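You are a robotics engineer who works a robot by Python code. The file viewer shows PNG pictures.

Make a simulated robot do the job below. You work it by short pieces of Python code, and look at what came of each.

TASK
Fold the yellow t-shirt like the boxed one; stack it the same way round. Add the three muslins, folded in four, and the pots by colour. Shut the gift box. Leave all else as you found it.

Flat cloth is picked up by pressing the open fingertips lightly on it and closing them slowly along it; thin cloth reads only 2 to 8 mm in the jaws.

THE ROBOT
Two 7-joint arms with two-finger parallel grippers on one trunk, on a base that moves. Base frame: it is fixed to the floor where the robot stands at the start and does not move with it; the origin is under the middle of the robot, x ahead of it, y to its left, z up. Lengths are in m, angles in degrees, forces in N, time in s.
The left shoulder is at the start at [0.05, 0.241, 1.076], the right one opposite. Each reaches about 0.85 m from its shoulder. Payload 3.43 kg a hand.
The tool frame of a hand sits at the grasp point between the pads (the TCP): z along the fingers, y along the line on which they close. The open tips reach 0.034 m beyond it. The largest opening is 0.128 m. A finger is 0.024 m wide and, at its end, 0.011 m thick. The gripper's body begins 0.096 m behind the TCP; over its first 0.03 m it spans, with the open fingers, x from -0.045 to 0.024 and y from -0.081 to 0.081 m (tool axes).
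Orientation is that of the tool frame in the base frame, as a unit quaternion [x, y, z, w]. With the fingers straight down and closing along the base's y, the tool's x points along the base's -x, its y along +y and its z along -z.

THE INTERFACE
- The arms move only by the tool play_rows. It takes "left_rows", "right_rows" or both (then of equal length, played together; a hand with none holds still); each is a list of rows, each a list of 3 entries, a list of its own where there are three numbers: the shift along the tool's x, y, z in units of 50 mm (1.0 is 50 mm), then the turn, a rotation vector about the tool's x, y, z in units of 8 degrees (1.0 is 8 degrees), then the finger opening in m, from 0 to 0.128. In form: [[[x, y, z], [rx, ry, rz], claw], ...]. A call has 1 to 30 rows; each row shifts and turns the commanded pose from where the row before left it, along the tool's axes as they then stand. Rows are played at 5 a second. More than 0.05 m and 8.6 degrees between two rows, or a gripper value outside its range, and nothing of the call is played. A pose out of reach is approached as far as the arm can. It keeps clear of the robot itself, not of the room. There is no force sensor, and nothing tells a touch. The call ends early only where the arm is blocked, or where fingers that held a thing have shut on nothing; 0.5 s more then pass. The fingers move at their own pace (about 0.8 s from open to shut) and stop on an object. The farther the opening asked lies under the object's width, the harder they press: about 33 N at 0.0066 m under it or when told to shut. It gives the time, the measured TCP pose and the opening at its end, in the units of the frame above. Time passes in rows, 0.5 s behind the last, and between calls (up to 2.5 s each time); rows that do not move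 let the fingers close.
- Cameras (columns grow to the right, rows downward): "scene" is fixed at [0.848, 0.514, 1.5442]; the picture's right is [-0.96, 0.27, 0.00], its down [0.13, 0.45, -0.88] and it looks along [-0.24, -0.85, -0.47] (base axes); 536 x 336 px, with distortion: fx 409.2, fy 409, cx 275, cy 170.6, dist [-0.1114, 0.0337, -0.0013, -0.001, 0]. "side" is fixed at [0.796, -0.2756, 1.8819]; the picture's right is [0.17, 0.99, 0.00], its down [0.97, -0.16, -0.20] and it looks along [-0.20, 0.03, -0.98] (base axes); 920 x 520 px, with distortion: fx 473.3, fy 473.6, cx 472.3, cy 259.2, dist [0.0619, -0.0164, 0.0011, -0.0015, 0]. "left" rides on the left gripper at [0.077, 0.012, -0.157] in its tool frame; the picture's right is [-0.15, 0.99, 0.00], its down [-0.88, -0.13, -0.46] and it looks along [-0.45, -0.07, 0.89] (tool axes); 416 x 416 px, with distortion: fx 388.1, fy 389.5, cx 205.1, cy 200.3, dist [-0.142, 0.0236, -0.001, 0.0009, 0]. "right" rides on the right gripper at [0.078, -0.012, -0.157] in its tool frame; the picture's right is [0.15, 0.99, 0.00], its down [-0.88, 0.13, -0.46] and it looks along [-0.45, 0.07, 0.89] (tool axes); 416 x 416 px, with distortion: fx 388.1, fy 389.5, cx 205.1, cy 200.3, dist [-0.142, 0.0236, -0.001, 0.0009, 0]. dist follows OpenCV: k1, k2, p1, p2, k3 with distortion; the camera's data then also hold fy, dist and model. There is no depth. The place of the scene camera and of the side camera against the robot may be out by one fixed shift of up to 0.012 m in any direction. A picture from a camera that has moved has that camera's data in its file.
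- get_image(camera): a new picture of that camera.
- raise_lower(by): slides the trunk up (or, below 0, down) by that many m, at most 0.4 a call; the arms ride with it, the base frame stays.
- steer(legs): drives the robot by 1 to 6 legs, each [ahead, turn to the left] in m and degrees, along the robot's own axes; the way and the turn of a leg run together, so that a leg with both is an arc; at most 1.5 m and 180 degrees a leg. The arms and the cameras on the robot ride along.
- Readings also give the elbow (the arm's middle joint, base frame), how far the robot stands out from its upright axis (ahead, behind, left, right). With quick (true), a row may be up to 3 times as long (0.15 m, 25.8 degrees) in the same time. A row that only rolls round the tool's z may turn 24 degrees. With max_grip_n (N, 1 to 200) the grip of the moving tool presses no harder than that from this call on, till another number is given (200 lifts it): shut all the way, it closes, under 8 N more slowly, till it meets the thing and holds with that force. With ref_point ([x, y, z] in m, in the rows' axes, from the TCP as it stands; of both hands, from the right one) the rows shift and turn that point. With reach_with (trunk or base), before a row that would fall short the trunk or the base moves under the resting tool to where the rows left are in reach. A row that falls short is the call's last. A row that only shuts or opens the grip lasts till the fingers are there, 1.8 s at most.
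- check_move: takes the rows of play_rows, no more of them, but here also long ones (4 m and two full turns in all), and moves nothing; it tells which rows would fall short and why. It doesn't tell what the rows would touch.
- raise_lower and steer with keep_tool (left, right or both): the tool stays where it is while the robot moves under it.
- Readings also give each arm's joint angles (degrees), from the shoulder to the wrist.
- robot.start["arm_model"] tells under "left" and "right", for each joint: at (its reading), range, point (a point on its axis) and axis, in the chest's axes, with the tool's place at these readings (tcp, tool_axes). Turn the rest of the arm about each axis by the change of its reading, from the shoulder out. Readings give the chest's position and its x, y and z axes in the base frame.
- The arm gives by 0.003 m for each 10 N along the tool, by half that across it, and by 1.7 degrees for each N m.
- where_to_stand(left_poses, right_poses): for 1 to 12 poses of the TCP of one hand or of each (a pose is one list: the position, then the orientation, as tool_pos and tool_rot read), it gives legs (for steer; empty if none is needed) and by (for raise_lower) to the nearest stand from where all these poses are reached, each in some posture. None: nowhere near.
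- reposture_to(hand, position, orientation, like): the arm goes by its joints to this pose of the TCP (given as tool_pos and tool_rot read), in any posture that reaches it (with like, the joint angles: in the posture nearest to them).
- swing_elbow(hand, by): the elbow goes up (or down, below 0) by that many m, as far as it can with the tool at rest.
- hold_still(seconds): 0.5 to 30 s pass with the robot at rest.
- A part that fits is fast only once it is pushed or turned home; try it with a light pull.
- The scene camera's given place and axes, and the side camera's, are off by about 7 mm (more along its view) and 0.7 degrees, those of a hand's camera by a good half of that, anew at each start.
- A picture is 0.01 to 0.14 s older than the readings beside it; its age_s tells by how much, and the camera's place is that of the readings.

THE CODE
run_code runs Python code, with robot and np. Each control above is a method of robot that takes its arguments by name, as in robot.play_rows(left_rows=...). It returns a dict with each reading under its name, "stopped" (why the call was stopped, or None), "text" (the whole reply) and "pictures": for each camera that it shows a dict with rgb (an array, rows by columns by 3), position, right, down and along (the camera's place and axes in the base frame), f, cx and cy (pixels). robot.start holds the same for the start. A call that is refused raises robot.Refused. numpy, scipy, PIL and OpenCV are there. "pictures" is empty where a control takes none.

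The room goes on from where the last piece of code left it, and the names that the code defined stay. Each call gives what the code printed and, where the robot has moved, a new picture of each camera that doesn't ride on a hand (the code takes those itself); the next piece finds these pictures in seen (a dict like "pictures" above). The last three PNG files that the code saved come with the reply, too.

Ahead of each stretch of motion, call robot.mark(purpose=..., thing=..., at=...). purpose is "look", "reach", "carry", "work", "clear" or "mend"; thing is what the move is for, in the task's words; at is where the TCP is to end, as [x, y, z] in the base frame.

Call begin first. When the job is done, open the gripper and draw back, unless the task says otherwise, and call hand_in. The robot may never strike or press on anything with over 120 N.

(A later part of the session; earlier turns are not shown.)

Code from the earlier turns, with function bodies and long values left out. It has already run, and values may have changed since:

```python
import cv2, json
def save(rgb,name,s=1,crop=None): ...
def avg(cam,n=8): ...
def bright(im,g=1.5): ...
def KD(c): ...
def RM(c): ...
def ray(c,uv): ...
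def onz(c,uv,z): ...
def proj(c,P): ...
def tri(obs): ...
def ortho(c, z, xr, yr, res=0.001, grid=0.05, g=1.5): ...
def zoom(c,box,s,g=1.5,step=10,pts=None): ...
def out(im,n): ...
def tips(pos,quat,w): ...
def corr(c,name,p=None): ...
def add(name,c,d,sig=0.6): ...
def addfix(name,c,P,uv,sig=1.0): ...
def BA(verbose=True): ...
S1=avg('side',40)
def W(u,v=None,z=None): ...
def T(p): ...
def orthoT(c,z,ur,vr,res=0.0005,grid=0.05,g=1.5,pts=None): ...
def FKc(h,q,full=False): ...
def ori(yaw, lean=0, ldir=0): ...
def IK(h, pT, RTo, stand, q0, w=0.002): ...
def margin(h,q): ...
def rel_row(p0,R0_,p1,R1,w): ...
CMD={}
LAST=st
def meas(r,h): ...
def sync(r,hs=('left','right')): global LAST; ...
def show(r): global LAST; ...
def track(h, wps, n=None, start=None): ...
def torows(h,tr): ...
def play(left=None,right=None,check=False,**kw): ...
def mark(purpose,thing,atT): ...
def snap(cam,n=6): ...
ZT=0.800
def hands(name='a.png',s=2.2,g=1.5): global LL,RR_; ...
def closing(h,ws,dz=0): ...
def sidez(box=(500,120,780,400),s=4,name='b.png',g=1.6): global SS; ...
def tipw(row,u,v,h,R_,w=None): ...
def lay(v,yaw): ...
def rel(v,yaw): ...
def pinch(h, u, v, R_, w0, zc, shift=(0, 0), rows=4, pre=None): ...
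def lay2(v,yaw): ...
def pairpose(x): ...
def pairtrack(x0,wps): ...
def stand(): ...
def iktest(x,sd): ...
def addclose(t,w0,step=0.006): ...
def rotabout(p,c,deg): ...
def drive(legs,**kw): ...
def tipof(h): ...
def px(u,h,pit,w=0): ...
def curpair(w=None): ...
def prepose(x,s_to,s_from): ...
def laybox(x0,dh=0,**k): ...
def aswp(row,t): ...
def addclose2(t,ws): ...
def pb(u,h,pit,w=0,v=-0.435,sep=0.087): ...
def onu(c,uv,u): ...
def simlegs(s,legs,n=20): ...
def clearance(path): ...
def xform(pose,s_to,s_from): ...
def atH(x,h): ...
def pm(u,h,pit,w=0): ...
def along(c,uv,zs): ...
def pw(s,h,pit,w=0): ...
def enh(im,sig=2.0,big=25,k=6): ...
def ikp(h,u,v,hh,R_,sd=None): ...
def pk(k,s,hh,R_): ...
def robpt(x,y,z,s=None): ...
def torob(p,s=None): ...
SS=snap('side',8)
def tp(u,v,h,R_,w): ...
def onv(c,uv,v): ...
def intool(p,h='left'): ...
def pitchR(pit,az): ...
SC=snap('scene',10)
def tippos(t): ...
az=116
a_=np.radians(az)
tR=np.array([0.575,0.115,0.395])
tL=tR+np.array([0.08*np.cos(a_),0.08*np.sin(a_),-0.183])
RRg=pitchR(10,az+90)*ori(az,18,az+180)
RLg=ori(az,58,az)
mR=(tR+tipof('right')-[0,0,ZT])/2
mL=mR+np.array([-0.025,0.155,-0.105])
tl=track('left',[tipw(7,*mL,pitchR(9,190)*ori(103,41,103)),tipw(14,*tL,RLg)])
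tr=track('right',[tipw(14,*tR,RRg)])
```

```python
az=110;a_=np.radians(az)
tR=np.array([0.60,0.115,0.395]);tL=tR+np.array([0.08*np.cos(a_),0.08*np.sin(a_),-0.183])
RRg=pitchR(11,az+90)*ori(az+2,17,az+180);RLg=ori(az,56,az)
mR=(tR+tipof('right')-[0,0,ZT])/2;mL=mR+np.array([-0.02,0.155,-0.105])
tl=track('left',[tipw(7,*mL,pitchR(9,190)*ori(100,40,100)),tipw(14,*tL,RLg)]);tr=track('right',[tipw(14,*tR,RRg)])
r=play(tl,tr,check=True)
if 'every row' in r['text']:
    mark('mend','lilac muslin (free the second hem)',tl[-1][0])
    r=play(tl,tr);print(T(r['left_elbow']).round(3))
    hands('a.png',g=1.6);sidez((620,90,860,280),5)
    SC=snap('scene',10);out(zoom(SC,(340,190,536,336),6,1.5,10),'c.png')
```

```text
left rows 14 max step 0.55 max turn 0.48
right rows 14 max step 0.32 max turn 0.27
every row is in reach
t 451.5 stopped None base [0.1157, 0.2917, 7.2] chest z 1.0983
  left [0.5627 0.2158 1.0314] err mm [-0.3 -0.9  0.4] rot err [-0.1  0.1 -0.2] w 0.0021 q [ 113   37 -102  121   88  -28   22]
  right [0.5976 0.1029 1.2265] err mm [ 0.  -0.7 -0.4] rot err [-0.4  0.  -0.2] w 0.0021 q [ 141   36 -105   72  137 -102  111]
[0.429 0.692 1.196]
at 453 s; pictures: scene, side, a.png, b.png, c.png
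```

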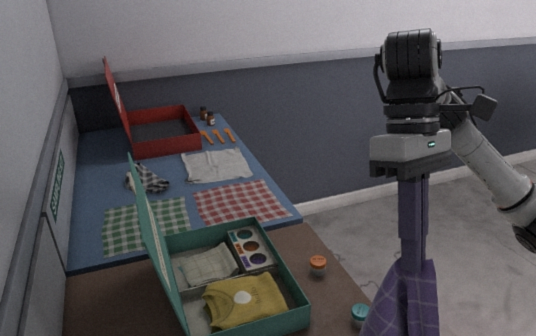

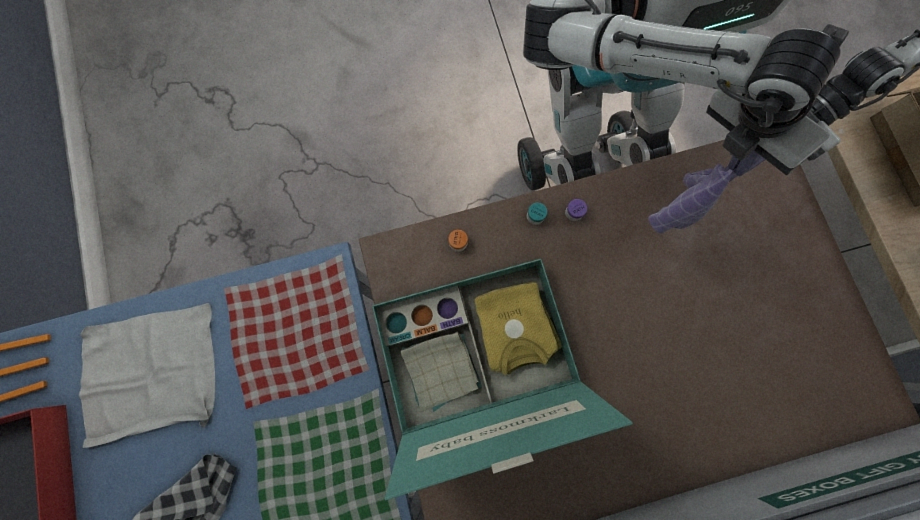

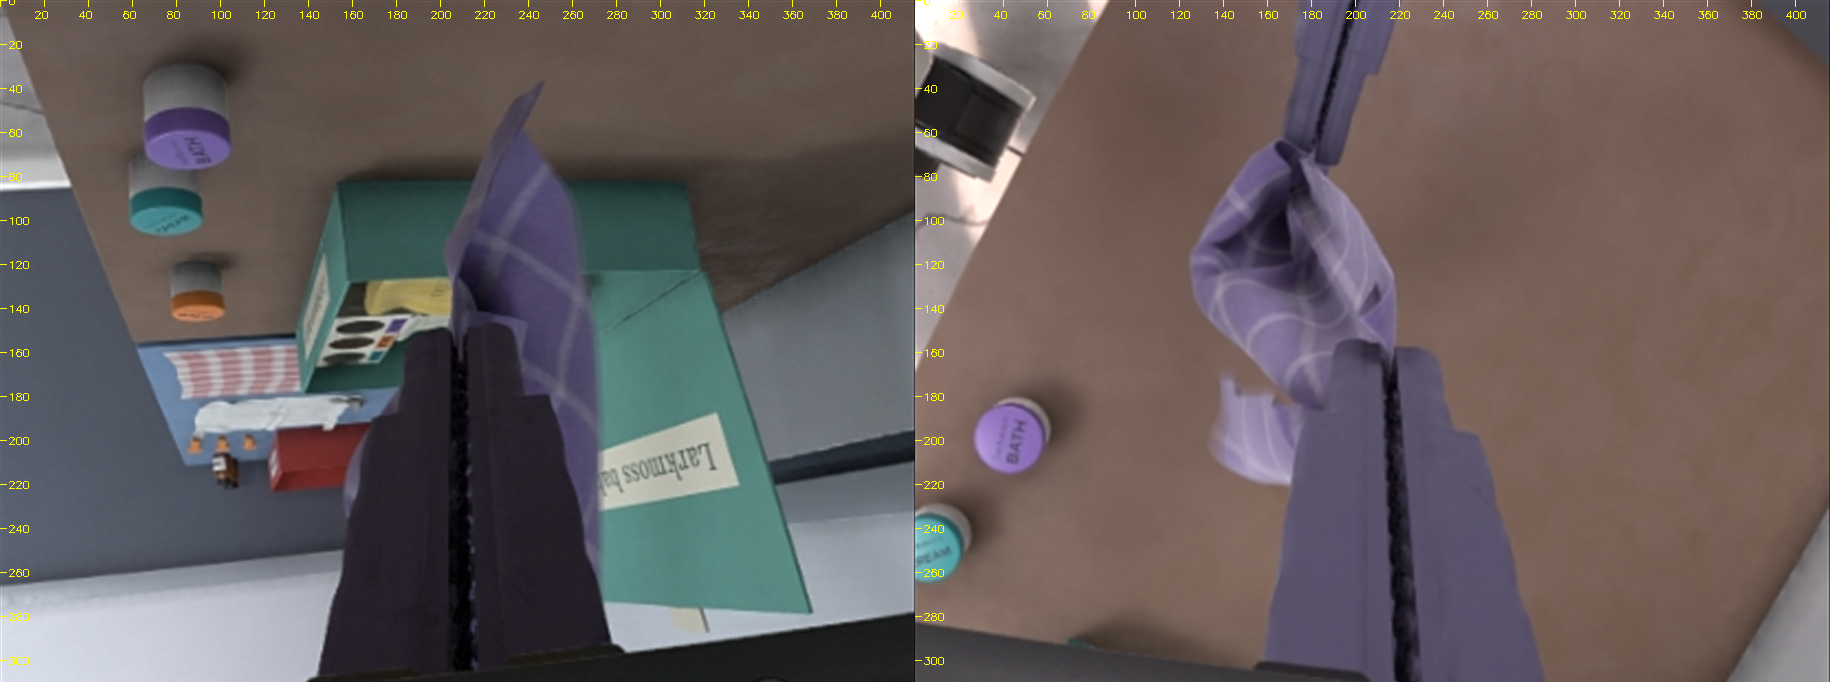

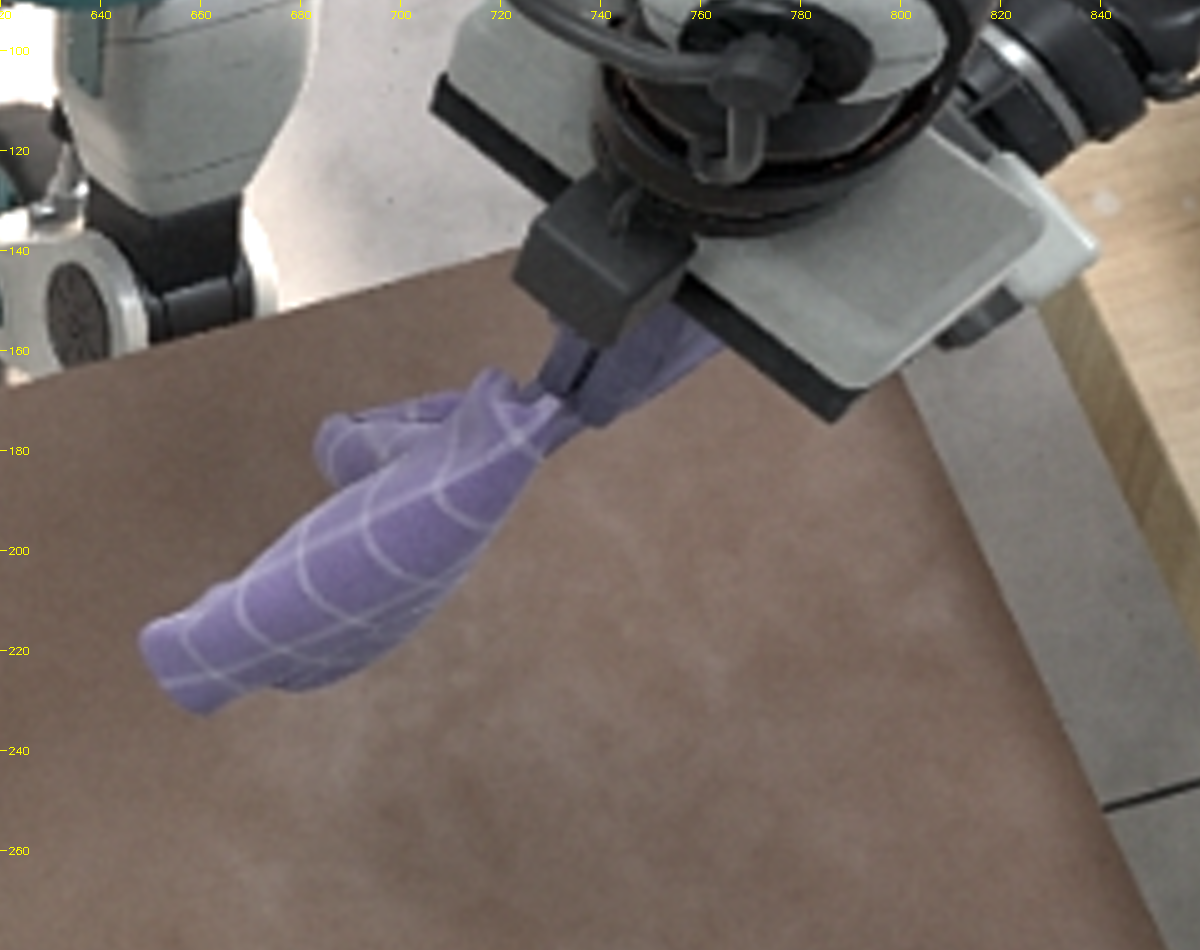

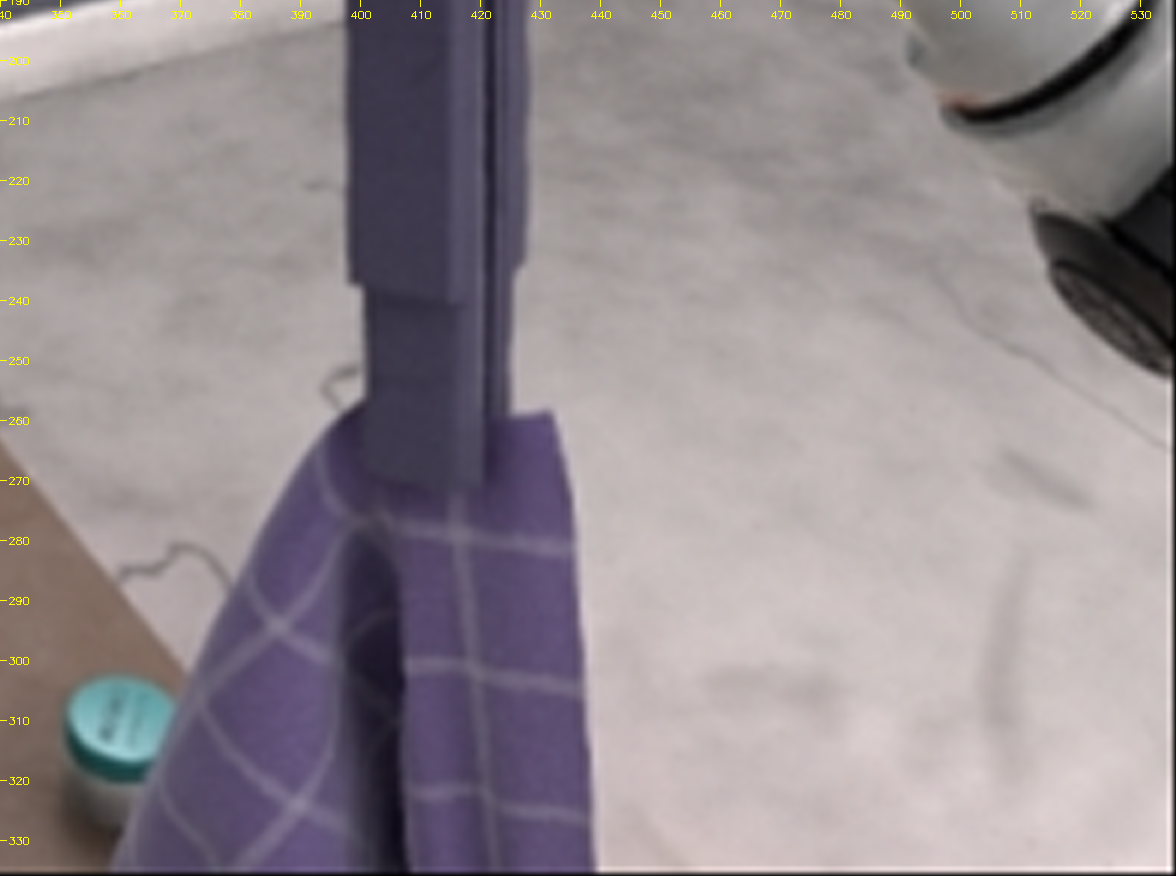

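```python
tl=[(CMD['left'][0],CMD['left'][1],w) for w in (0.015,0.03,0.036,0.036,0.036,0.036)]
r=play(tl,None)
hands('a.png',g=1.6);sidez((620,90,860,280),5)
SC=snap('scene',10);out(zoom(SC,(340,190,536,336),6,1.5,10),'c.png')
```

```text
t 454.6 stopped None base [0.1157, 0.2917, 7.2] chest z 1.0983
  left [0.5627 0.2159 1.0309] err mm [-0.3 -0.8 -0.1] rot err [-0.1  0.1 -0.2] w 0.036 q [ 113   37 -102  121   88  -28   22]
  right [0.5976 0.1026 1.2268] err mm [ 0.  -1.  -0.1] rot err [ 0.1 -0.2 -0.2] w 0.0021 q [ 141   37 -104   72  137 -101  111]
at 459 s; pictures: scene, side, a.png, b.png, c.png
```

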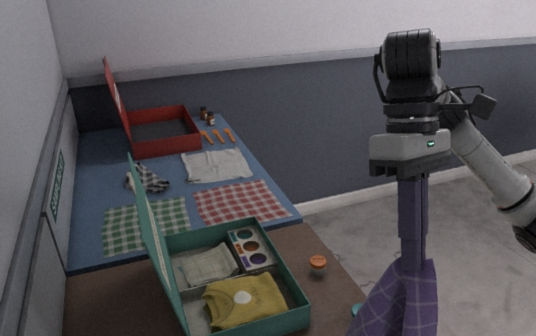

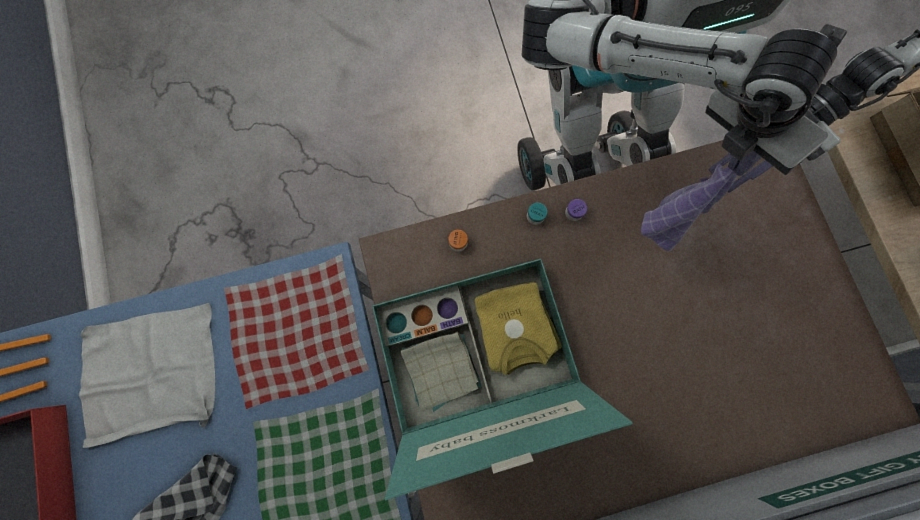

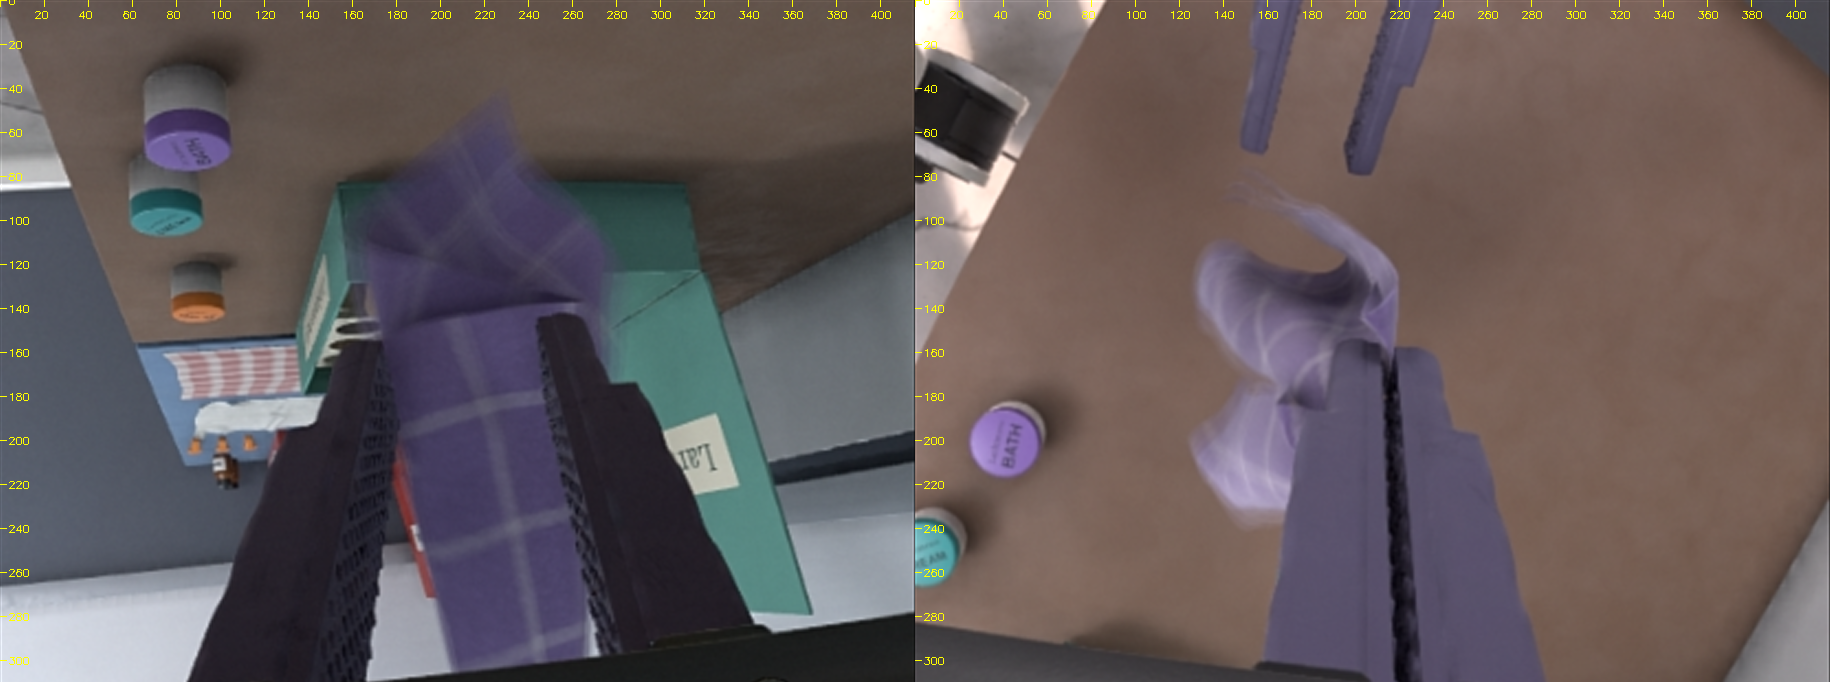

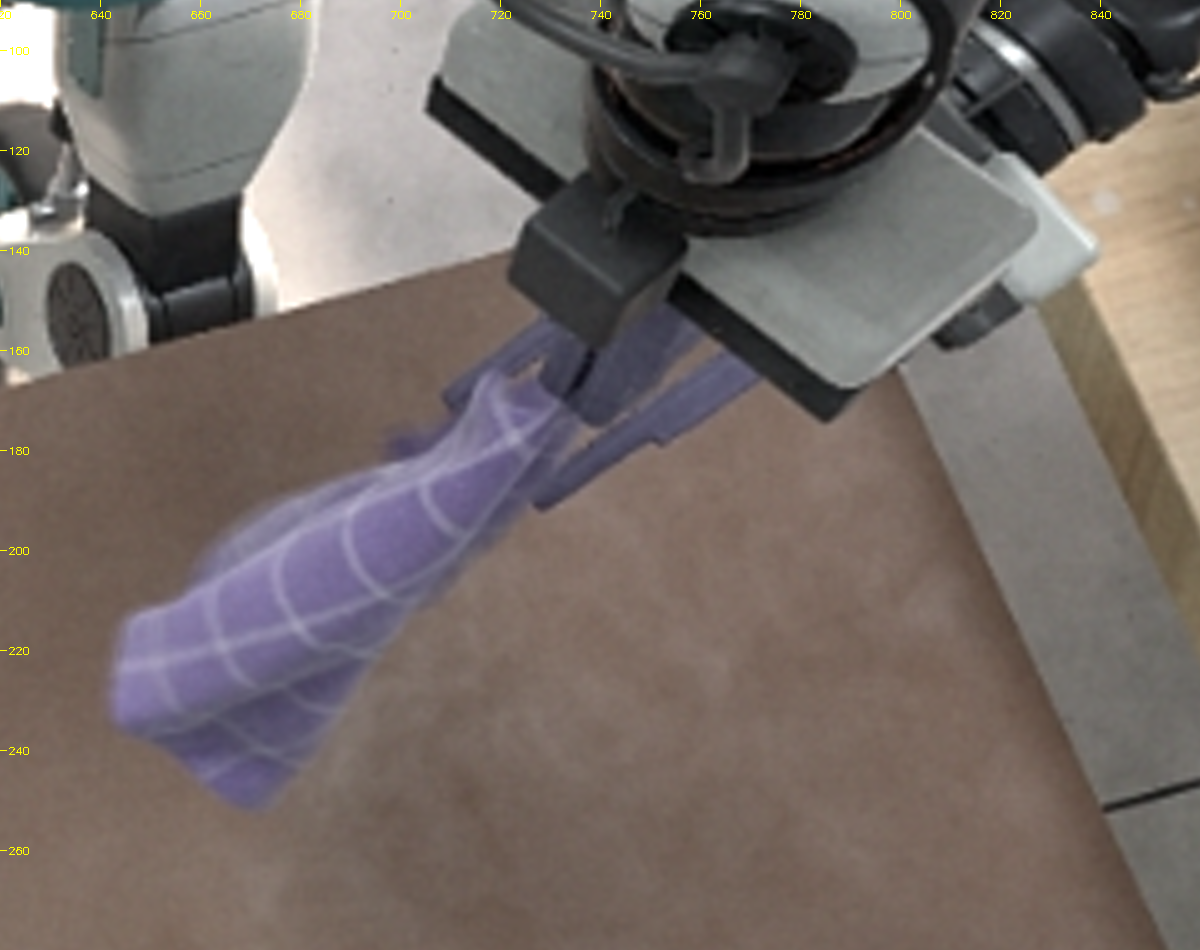

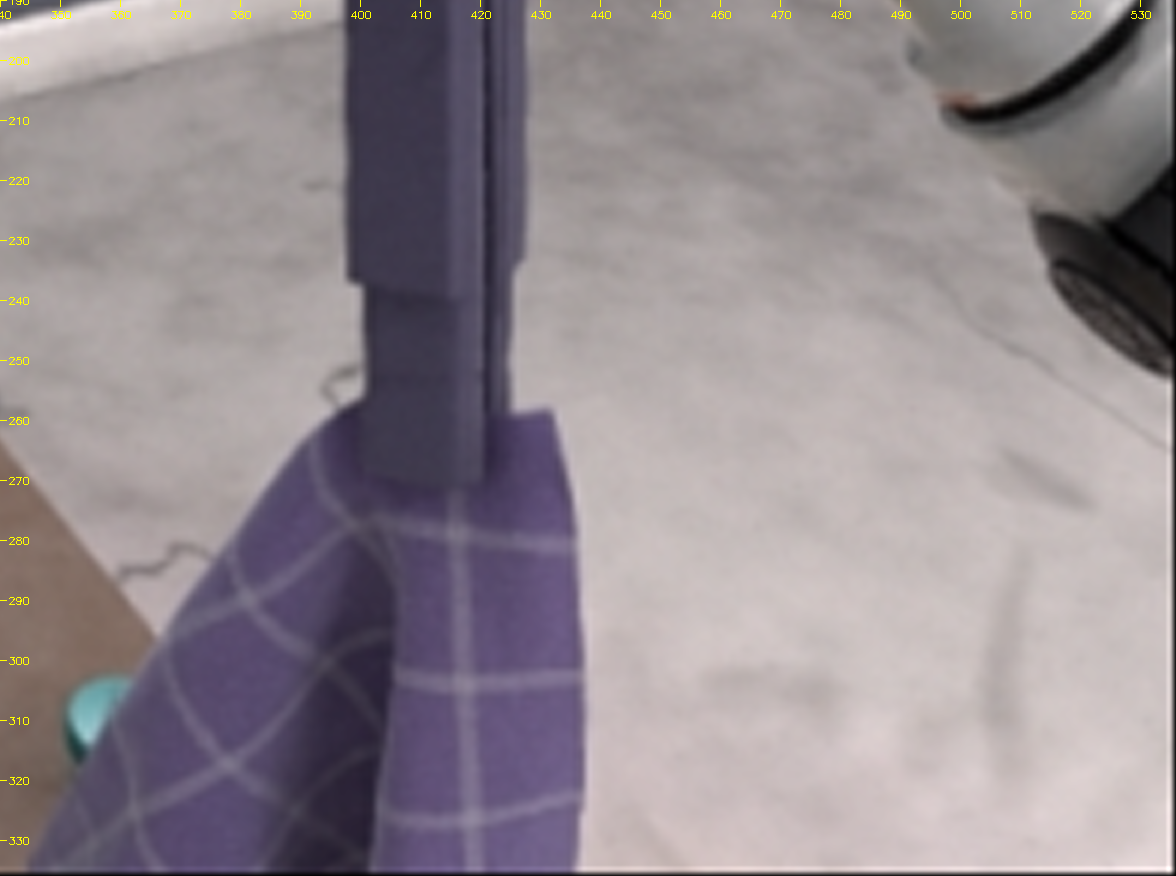

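```python
LL=snap('left',2);RR_=snap('right',2);SS=snap('side',4)
out(np.hstack([zoom(LL,(130,20,310,320),3.6,2.4,20),zoom(RR_,(90,20,270,320),3.6,1.5,20)]),'a.png')
out(zoom(SS,(630,140,790,270),7,1.7,10),'b.png')
print(LL.get('age_s'),RR_.get('age_s'))
```

```text
0.106 0.124
at 459 s; pictures: a.png, b.png
```

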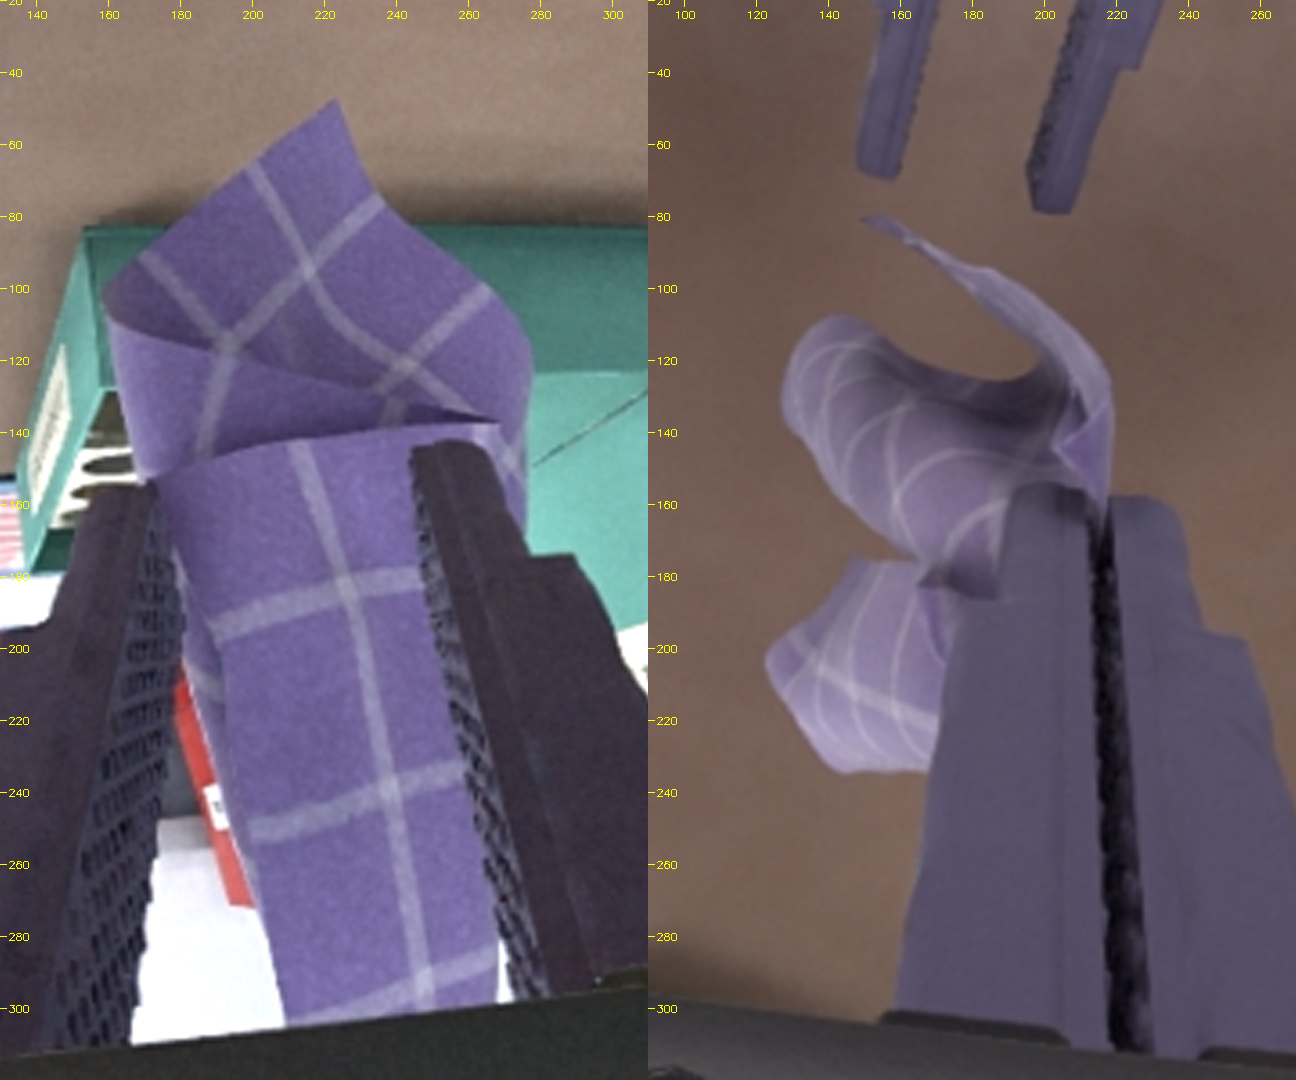

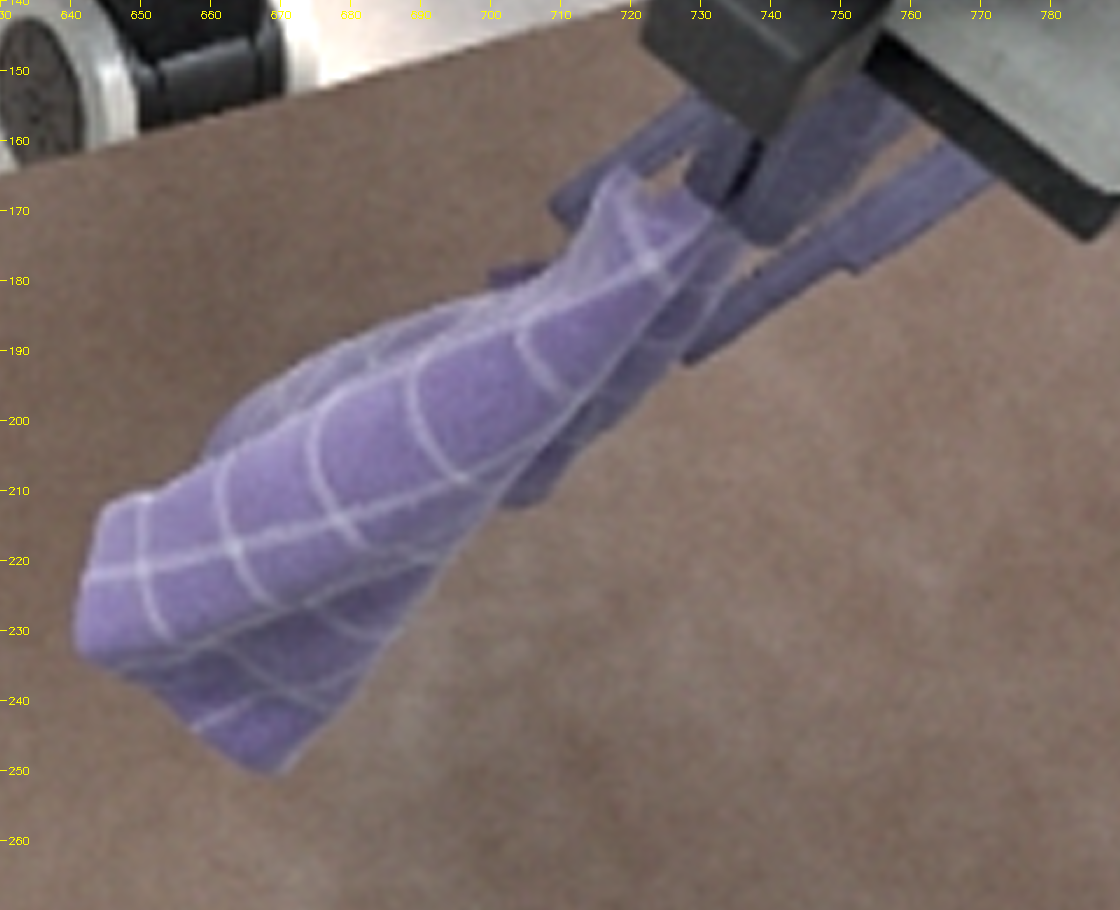

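```python
Q={}
for nm,obs in [('C1',[(LL,(172,153)),(RR_,(149,80)),(SS,(699.5,180))]),('C1b',[(LL,(172,153)),(RR_,(149,80))]),('low l1',[(LL,(213,142)),(RR_,(177,95))]),('up l1',[(LL,(189,197)),(RR_,(163,86))]),('low l2',[(LL,(266,138)),(RR_,(197,114))]),('C2',[(LL,(223,47)),(SS,(669,250))])]:
    p,e=tri(obs);Q[nm]=T(p);print(nm,T(p).round(3),intool(T(p)).round(3),np.round(e,1).tolist())
print(tipof('left'),tipof('right'))
# epipolar help: rays of left-picture points drawn in the right picture
im=zoom(RR_,(120,60,230,170),9,1.5,10)
for uv,col in [((213,142),(255,0,0)),((189,197),(0,255,0)),((227,183),(255,255,0)),((266,138),(0,255,255)),((200,252),(255,0,255))]:
    d=ray(LL,uv)[0];pts=proj(RR_,[np.array(LL['position'])+d*t for t in np.linspace(0.17,0.32,31)])
    for q in pts: cv2.circle(im,(int((q[0]-120)*9),int((q[1]-60)*9)),2,col,-1)
out(im,'a.png')
```

```text
C1 [0.556 0.167 0.995] [ 0.005 -0.024  0.023] [[-0.7, -1.6], [-0.3, 2.2], [1.1, -0.7]]
C1b [0.556 0.169 0.996] [ 0.005 -0.023  0.021] [[-0.7, 0.0], [0.4, 0.1]]
low l1 [0.584 0.17  0.991] [0.004 0.004 0.03 ] [[5.4, 0.2], [-3.0, -0.8]]
up l1 [0.566 0.166 1.023] [-0.02  -0.014  0.011] [[3.8, -0.0], [-2.3, -0.7]]
low l2 [0.617 0.166 0.988] [-0.002  0.033  0.045] [[-1.4, -0.1], [0.8, 0.1]]
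C2 [0.643 0.103 0.887] [0.045 0.037 0.158] [[23.7, -1.9], [-6.4, -7.4]]
[0.5726 0.1902 1.012 ] [0.6   0.115 1.195]
at 459 s; pictures: a.png
```

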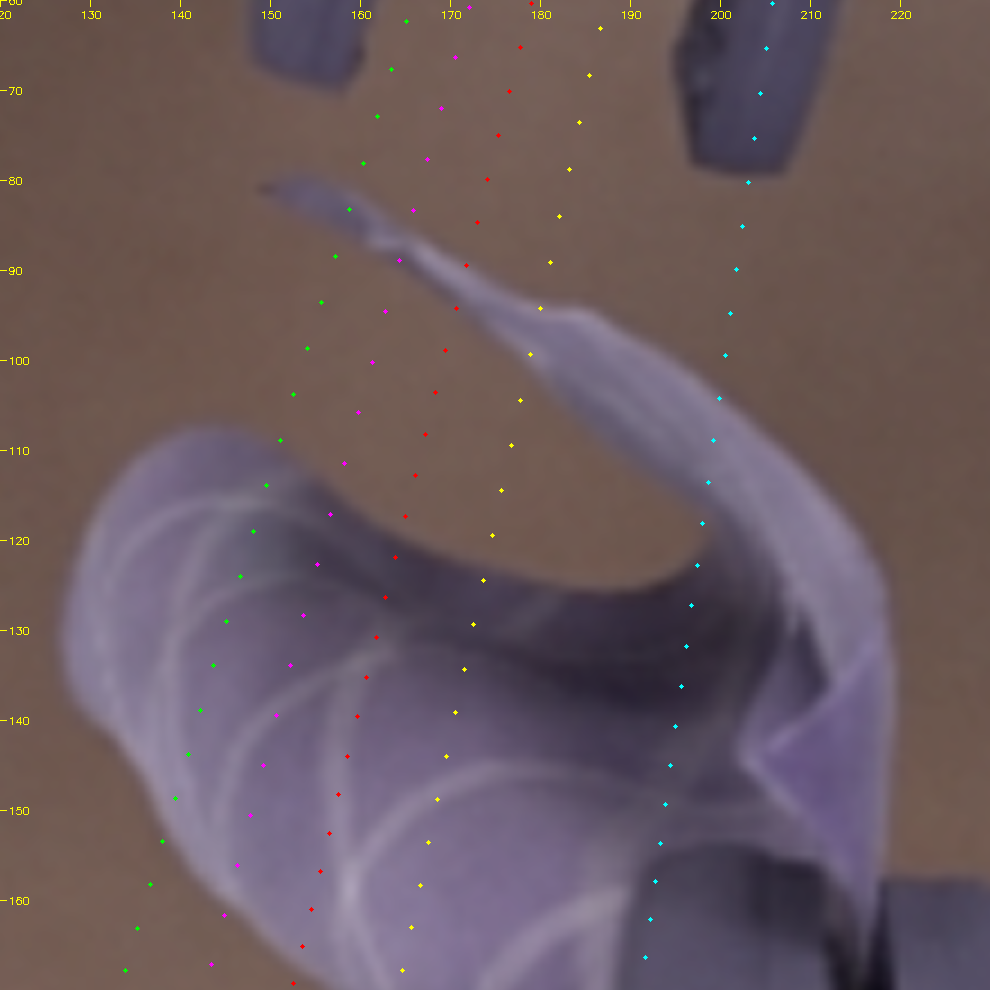

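```python
RLh=ori(152,66,152);axh=-RLh.apply([0,0,1])
tg=np.array([0.579,0.165,0.204]);pre=tg+0.034*axh
ikp('left',*tg,RLh);print(pre)
tl=track('left',[tipw(5,0.553,0.193,0.216,ori(136,62,136),0.030),tipw(9,*pre,RLh,0.030),tipw(13,*tg,RLh,0.030)])
tl=[(p,R_,0.030) for p,R_,w in tl]
r=play(tl,None,check=True)
if 'every row' in r['text']:
    mark('reach','lilac muslin',tl[-1][0])
    r=play(tl,None);print(T(r['left_elbow']).round(3))
    LL=snap('left',2);RR_=snap('right',2)
    out(np.hstack([zoom(LL,(120,20,320,320),3.6,2.2,20),zoom(RR_,(70,20,270,320),3.6,1.5,20)]),'a.png')
```

```text
left (np.float64(0.579), np.float64(0.165), np.float64(0.204)) [110.   7. -99. 130.  35. -84. 107.] 0.0 m 14 [0.48 0.54 1.2 ]
[0.5516 0.1796 0.2178]
left rows 13 max step 0.23 max turn 0.87
every row is in reach
t 461.8 stopped None base [0.1157, 0.2917, 7.2] chest z 1.098
  left [0.5517 0.1794 1.0182] err mm [ 0.1 -0.2  0.4] rot err [0.1 0.2 0.1] w 0.0301 q [107   8 -97 130  34 -86 104]
  right [0.5976 0.1027 1.2269] err mm [ 0.  -0.9 -0. ] rot err [ 0.1 -0.2 -0.2] w 0.0021 q [ 141   37 -104   72  137 -101  111]
[0.489 0.543 1.185]
at 462 s; pictures: scene, side, a.png
```

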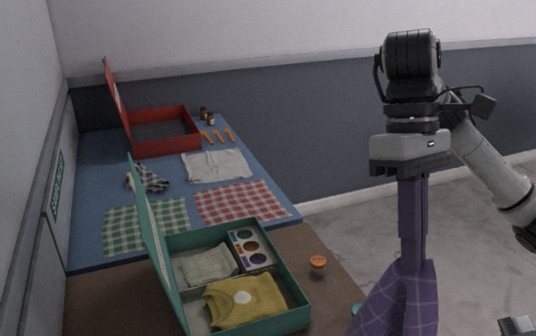

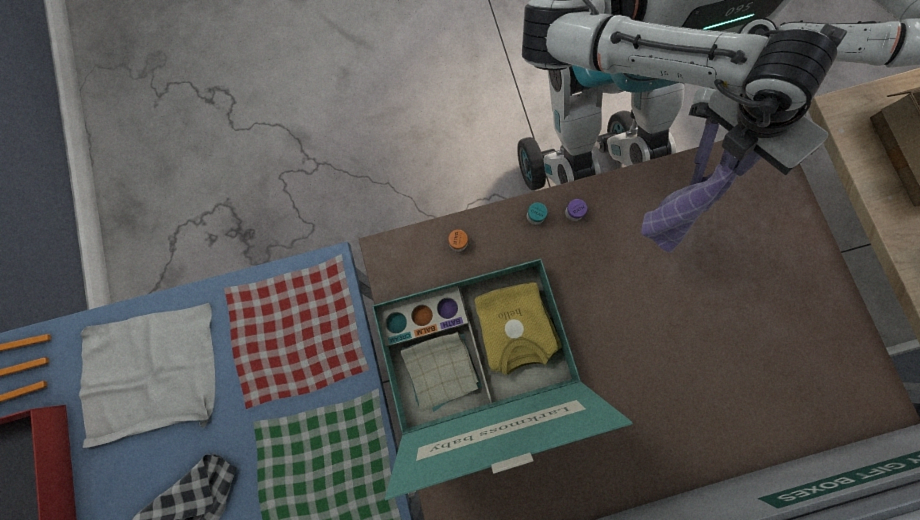

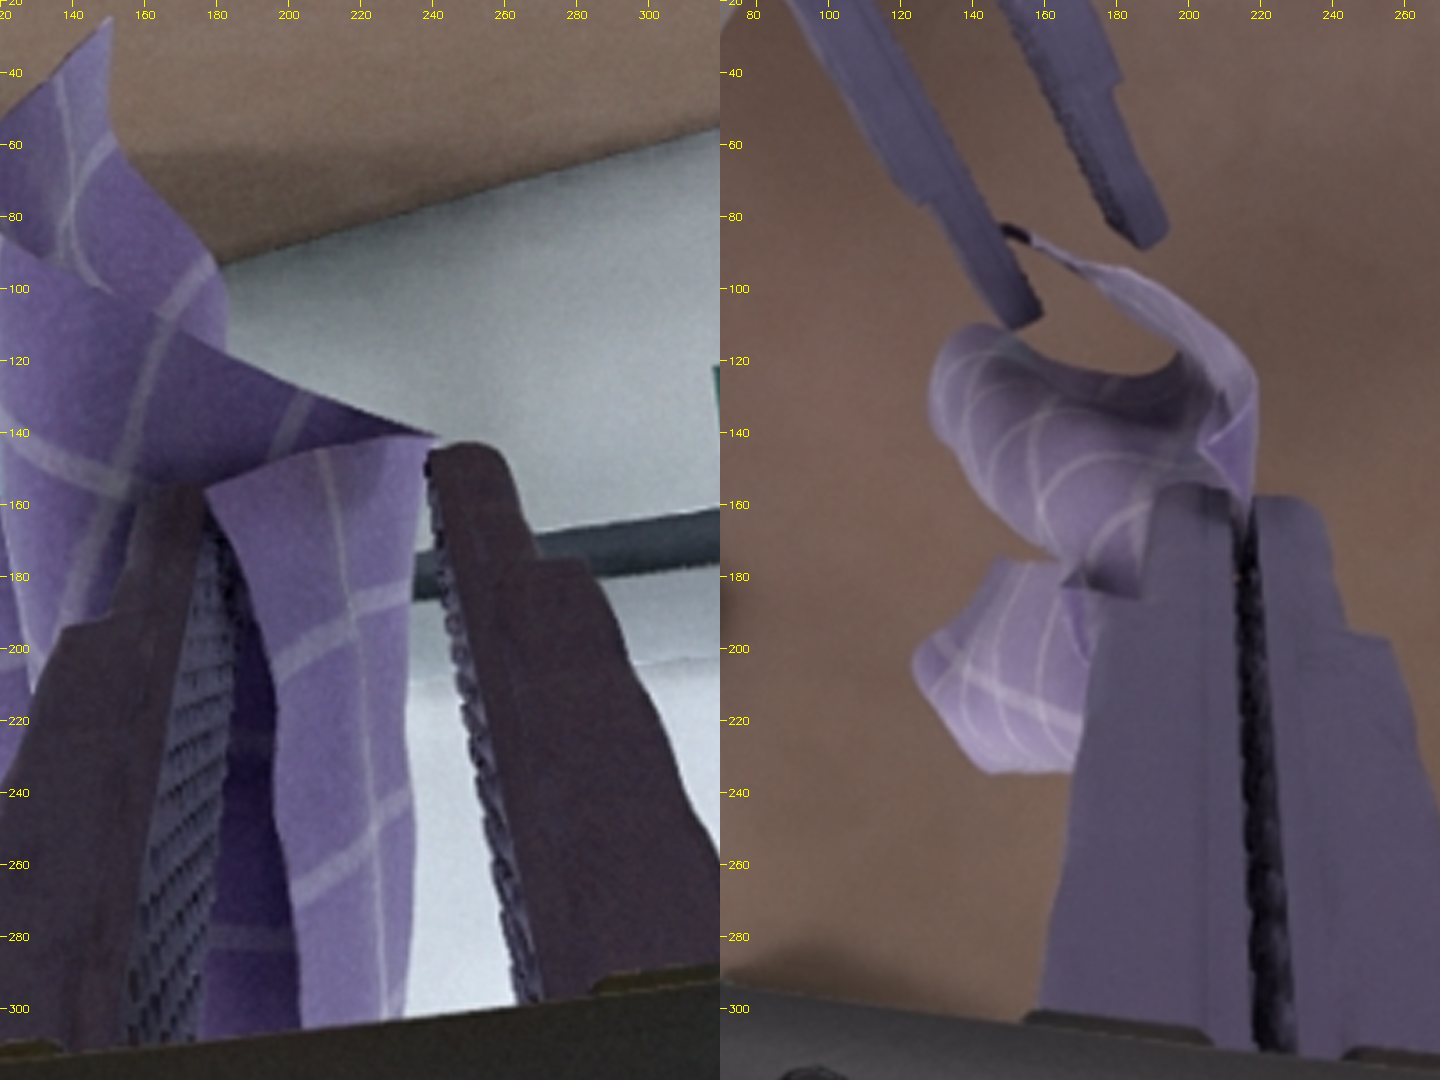

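```python
def pair2(u,h,pit,sep=0.203,v=0.272,lL=18,lR=25,yawR=100,w=0.0,wR=None):
    Rp_=pitchR(pit,180)
    RL_=Rp_*ori(90,lL,90);RRr=Rp_*ori(yawR,lR,270)
    return {'left':tp(u,v+sep/2,h,RL_,w),'right':tp(u,v-sep/2,h,RRr,w if wR is None else wR)}
g=pair2(0.50,0.31,5)
for h in g: q=IK(h,g[h][0],g[h][1],stand(),np.array(LAST[h+'_joint angles']),0.001);print(h,q[0].round(0),q[1].round(4),q[2].round(2))
cl=[(CMD['left'][0],CMD['left'][1],w) for w in (0.02,0.01,0,0,0)]
tl=cl+track('left',[tipw(8,0.54,0.285,0.245,pitchR(3,180)*ori(121,42,121)),aswp(16,g['left'])],start=cl[-1])
tr=[tuple(CMD['right'])]*5+track('right',[aswp(16,g['right'])])
print([round(float(np.linalg.norm(tippos(a)-tippos(b))),3) for a,b in zip(tl,tr)])
r=play(tl,tr,check=True)
if 'every row' in r['text']:
    mark('work','lilac muslin (open it out)',tl[-1][0])
    r=play(tl,tr)
    hands('a.png',g=1.6);sidez((640,60,920,260),4.5)
```

```text
left [126.  42. -81. 107. 128. -93. -17.] 0.0 [0.38 0.72 1.24]
right [134.  52. -92. 111. 134. -85. 146.] 0.0 [ 0.35 -0.19  1.24]
[0.199, 0.199, 0.199, 0.199, 0.199, 0.197, 0.195, 0.191, 0.187, 0.184, 0.182, 0.181, 0.179, 0.176, 0.176, 0.179, 0.184, 0.19, 0.196, 0.201, 0.203]
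left rows 21 max step 0.45 max turn 0.8
right rows 21 max step 0.27 max turn 0.16
every row is in reach
t 466.7 stopped None base [0.1157, 0.2917, 7.2] chest z 1.0993
  left [0.4965 0.3824 1.143 ] err mm [-0.7 -1.6  0.8] rot err [-0.2  0.1  0.1] w 0.0018 q [124  42 -79 107 127 -94 -16]
  right [0.4972 0.1569 1.141 ] err mm [-0.2  0.8  0.3] rot err [ 0.4 -0.1  0. ] w 0.0021 q [ 145   51 -106  111  140  -79  141]
at 469 s; pictures: scene, side, a.png, b.png
```

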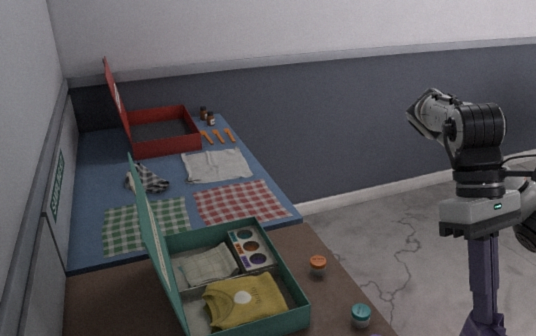

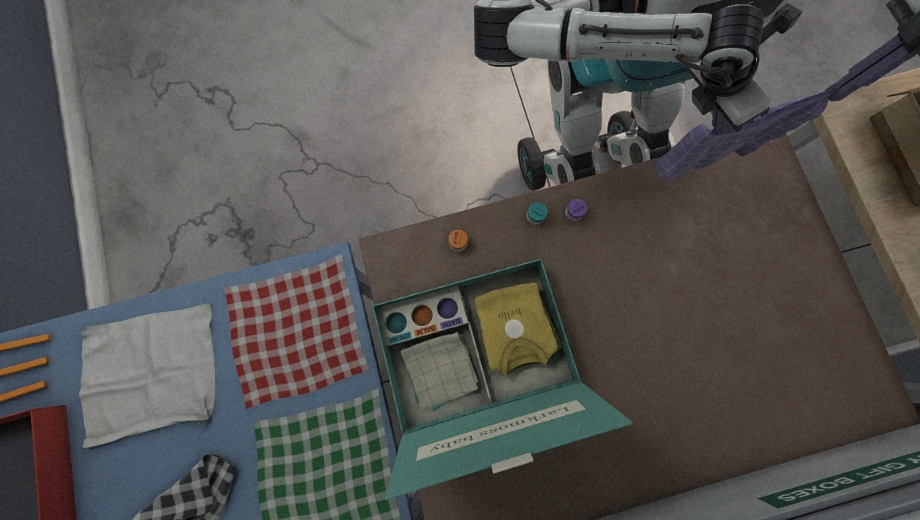

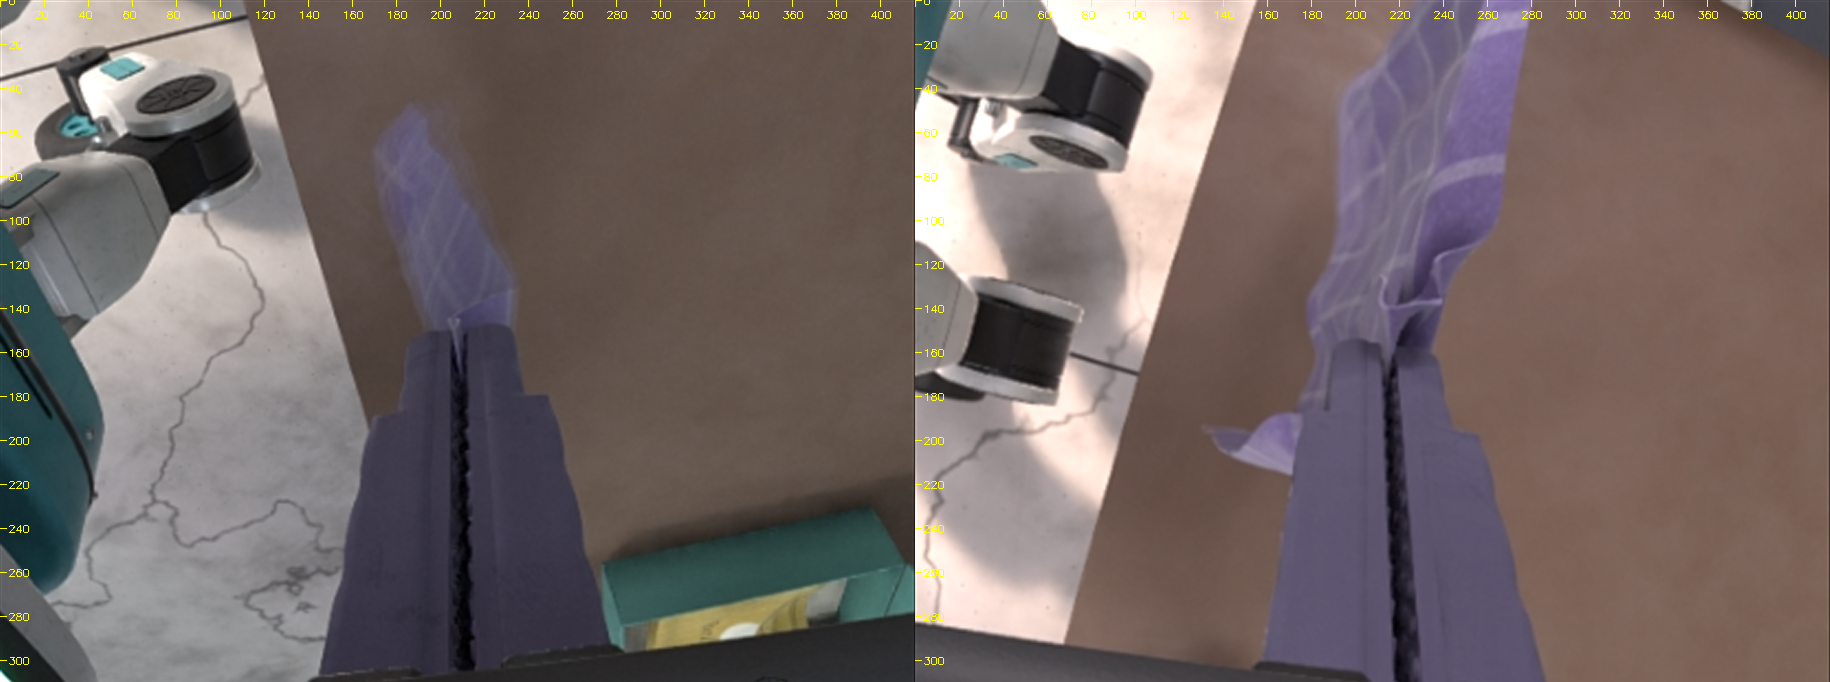

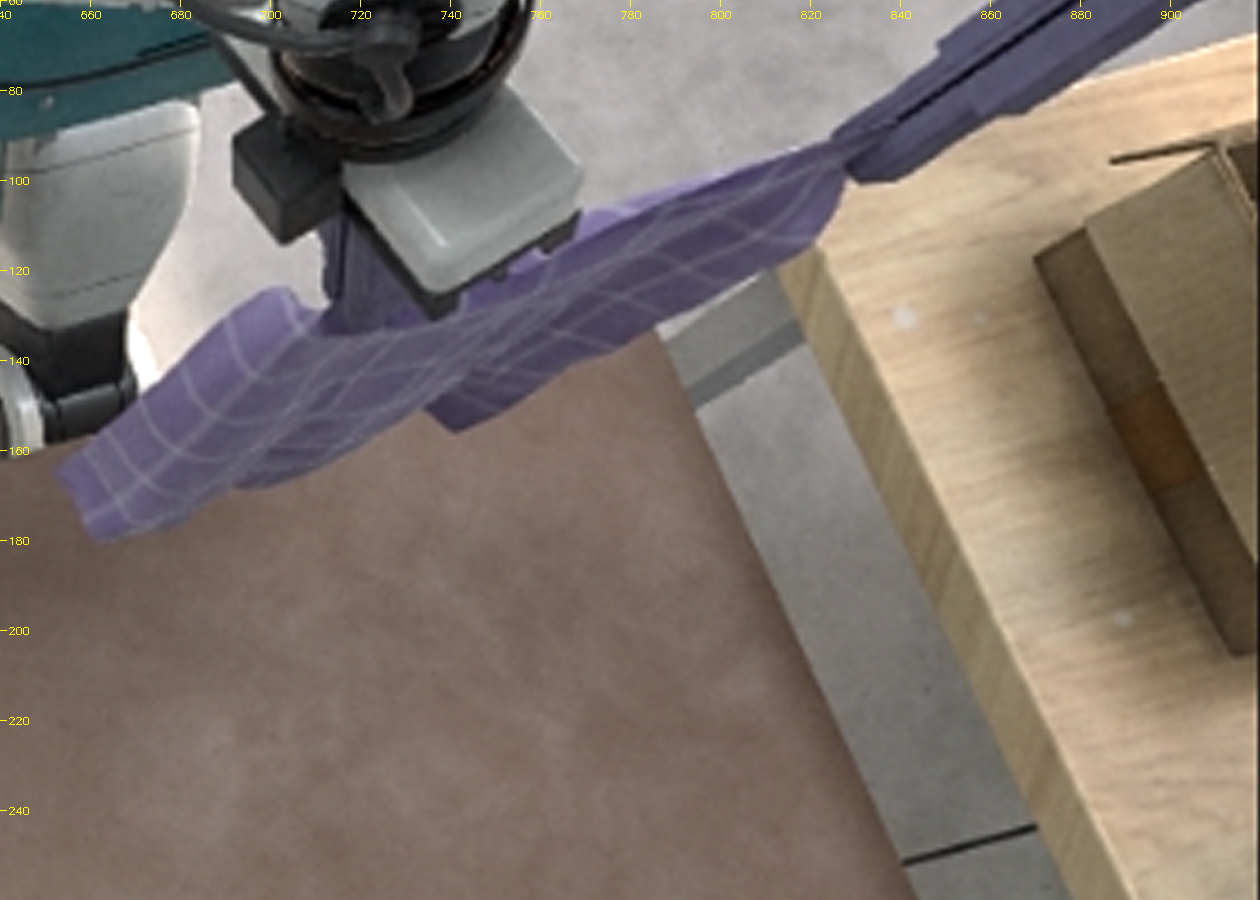

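```python
def seq2(wps):
    L_=[];R_=[]
    for row,kw in wps:
        g=pair2(**kw);L_.append(aswp(row,g['left']));R_.append(aswp(row,g['right']))
    return track('left',L_),track('right',R_)
S=0.198
wps=[(6,dict(u=0.422,h=0.29,pit=0,sep=S)),(11,dict(u=0.408,h=0.195,pit=0,sep=S)),(16,dict(u=0.48,h=0.125,pit=-6,sep=S)),(21,dict(u=0.58,h=0.07,pit=-14,sep=S)),(26,dict(u=0.675,h=0.034,pit=-16,sep=S,lL=14,lR=20)),(31,dict(u=0.742,h=0.013,pit=-10,sep=S,lL=12,lR=16))]
tl,tr=seq2(wps)
r=play(tl,tr,check=True)
for h,t in (('left',tl),('right',tr)):
    q0=np.array(LAST[h+'_joint angles'])
    for k in (5,10,15,20,25,30):
        q=IK(h,t[k][0],t[k][1],stand(),q0,0.003);q0=q[0];print(h,k,q[0].round(0),q[1].round(4),q[2].round(2))
```

```text
left rows 31 max step 0.49 max turn 0.24
right rows 31 max step 0.49 max turn 0.25
every row is in reach
left 5 [126.  46. -76. 119. 135. -91.  -7.] 0.0 [0.37 0.73 1.24]
left 10 [117.  50. -81. 135. 124. -80.  -3.] 0.0 [0.38 0.75 1.2 ]
left 15 [104.  47. -90. 122. 115. -78. -16.] 0.0 [0.41 0.74 1.16]
left 20 [ 95.  36. -93.  91. 115. -83. -34.] 0.0 [0.45 0.69 1.12]
left 25 [ 91.  17. -96.  54. 115. -91. -53.] 0.0 [0.49 0.6  1.1 ]
left 30 [ 89.   3. -96.  26. 110. -91. -67.] 0.0001 [0.5  0.52 1.09]
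right 5 [141.  57. -95. 124. 142. -81. 153.] 0.0 [ 0.32 -0.21  1.24]
right 10 [ 135.   63. -101.  139.  131.  -70.  155.] 0.0001 [ 0.32 -0.23  1.21]
right 15 [ 117.   57. -106.  126.  121.  -67.  145.] 0.0 [ 0.37 -0.21  1.18]
right 20 [  99.   44. -101.   96.  123.  -74.  129.] 0.0 [ 0.44 -0.16  1.13]
right 25 [ 92.  26. -98.  61. 120. -86. 116.] 0.0 [ 0.49 -0.08  1.11]
right 30 [ 89.  13. -97.  38. 114. -87. 105.] 0.0 [ 0.51 -0.01  1.09]
at 469 s; pictures: scene, side
```

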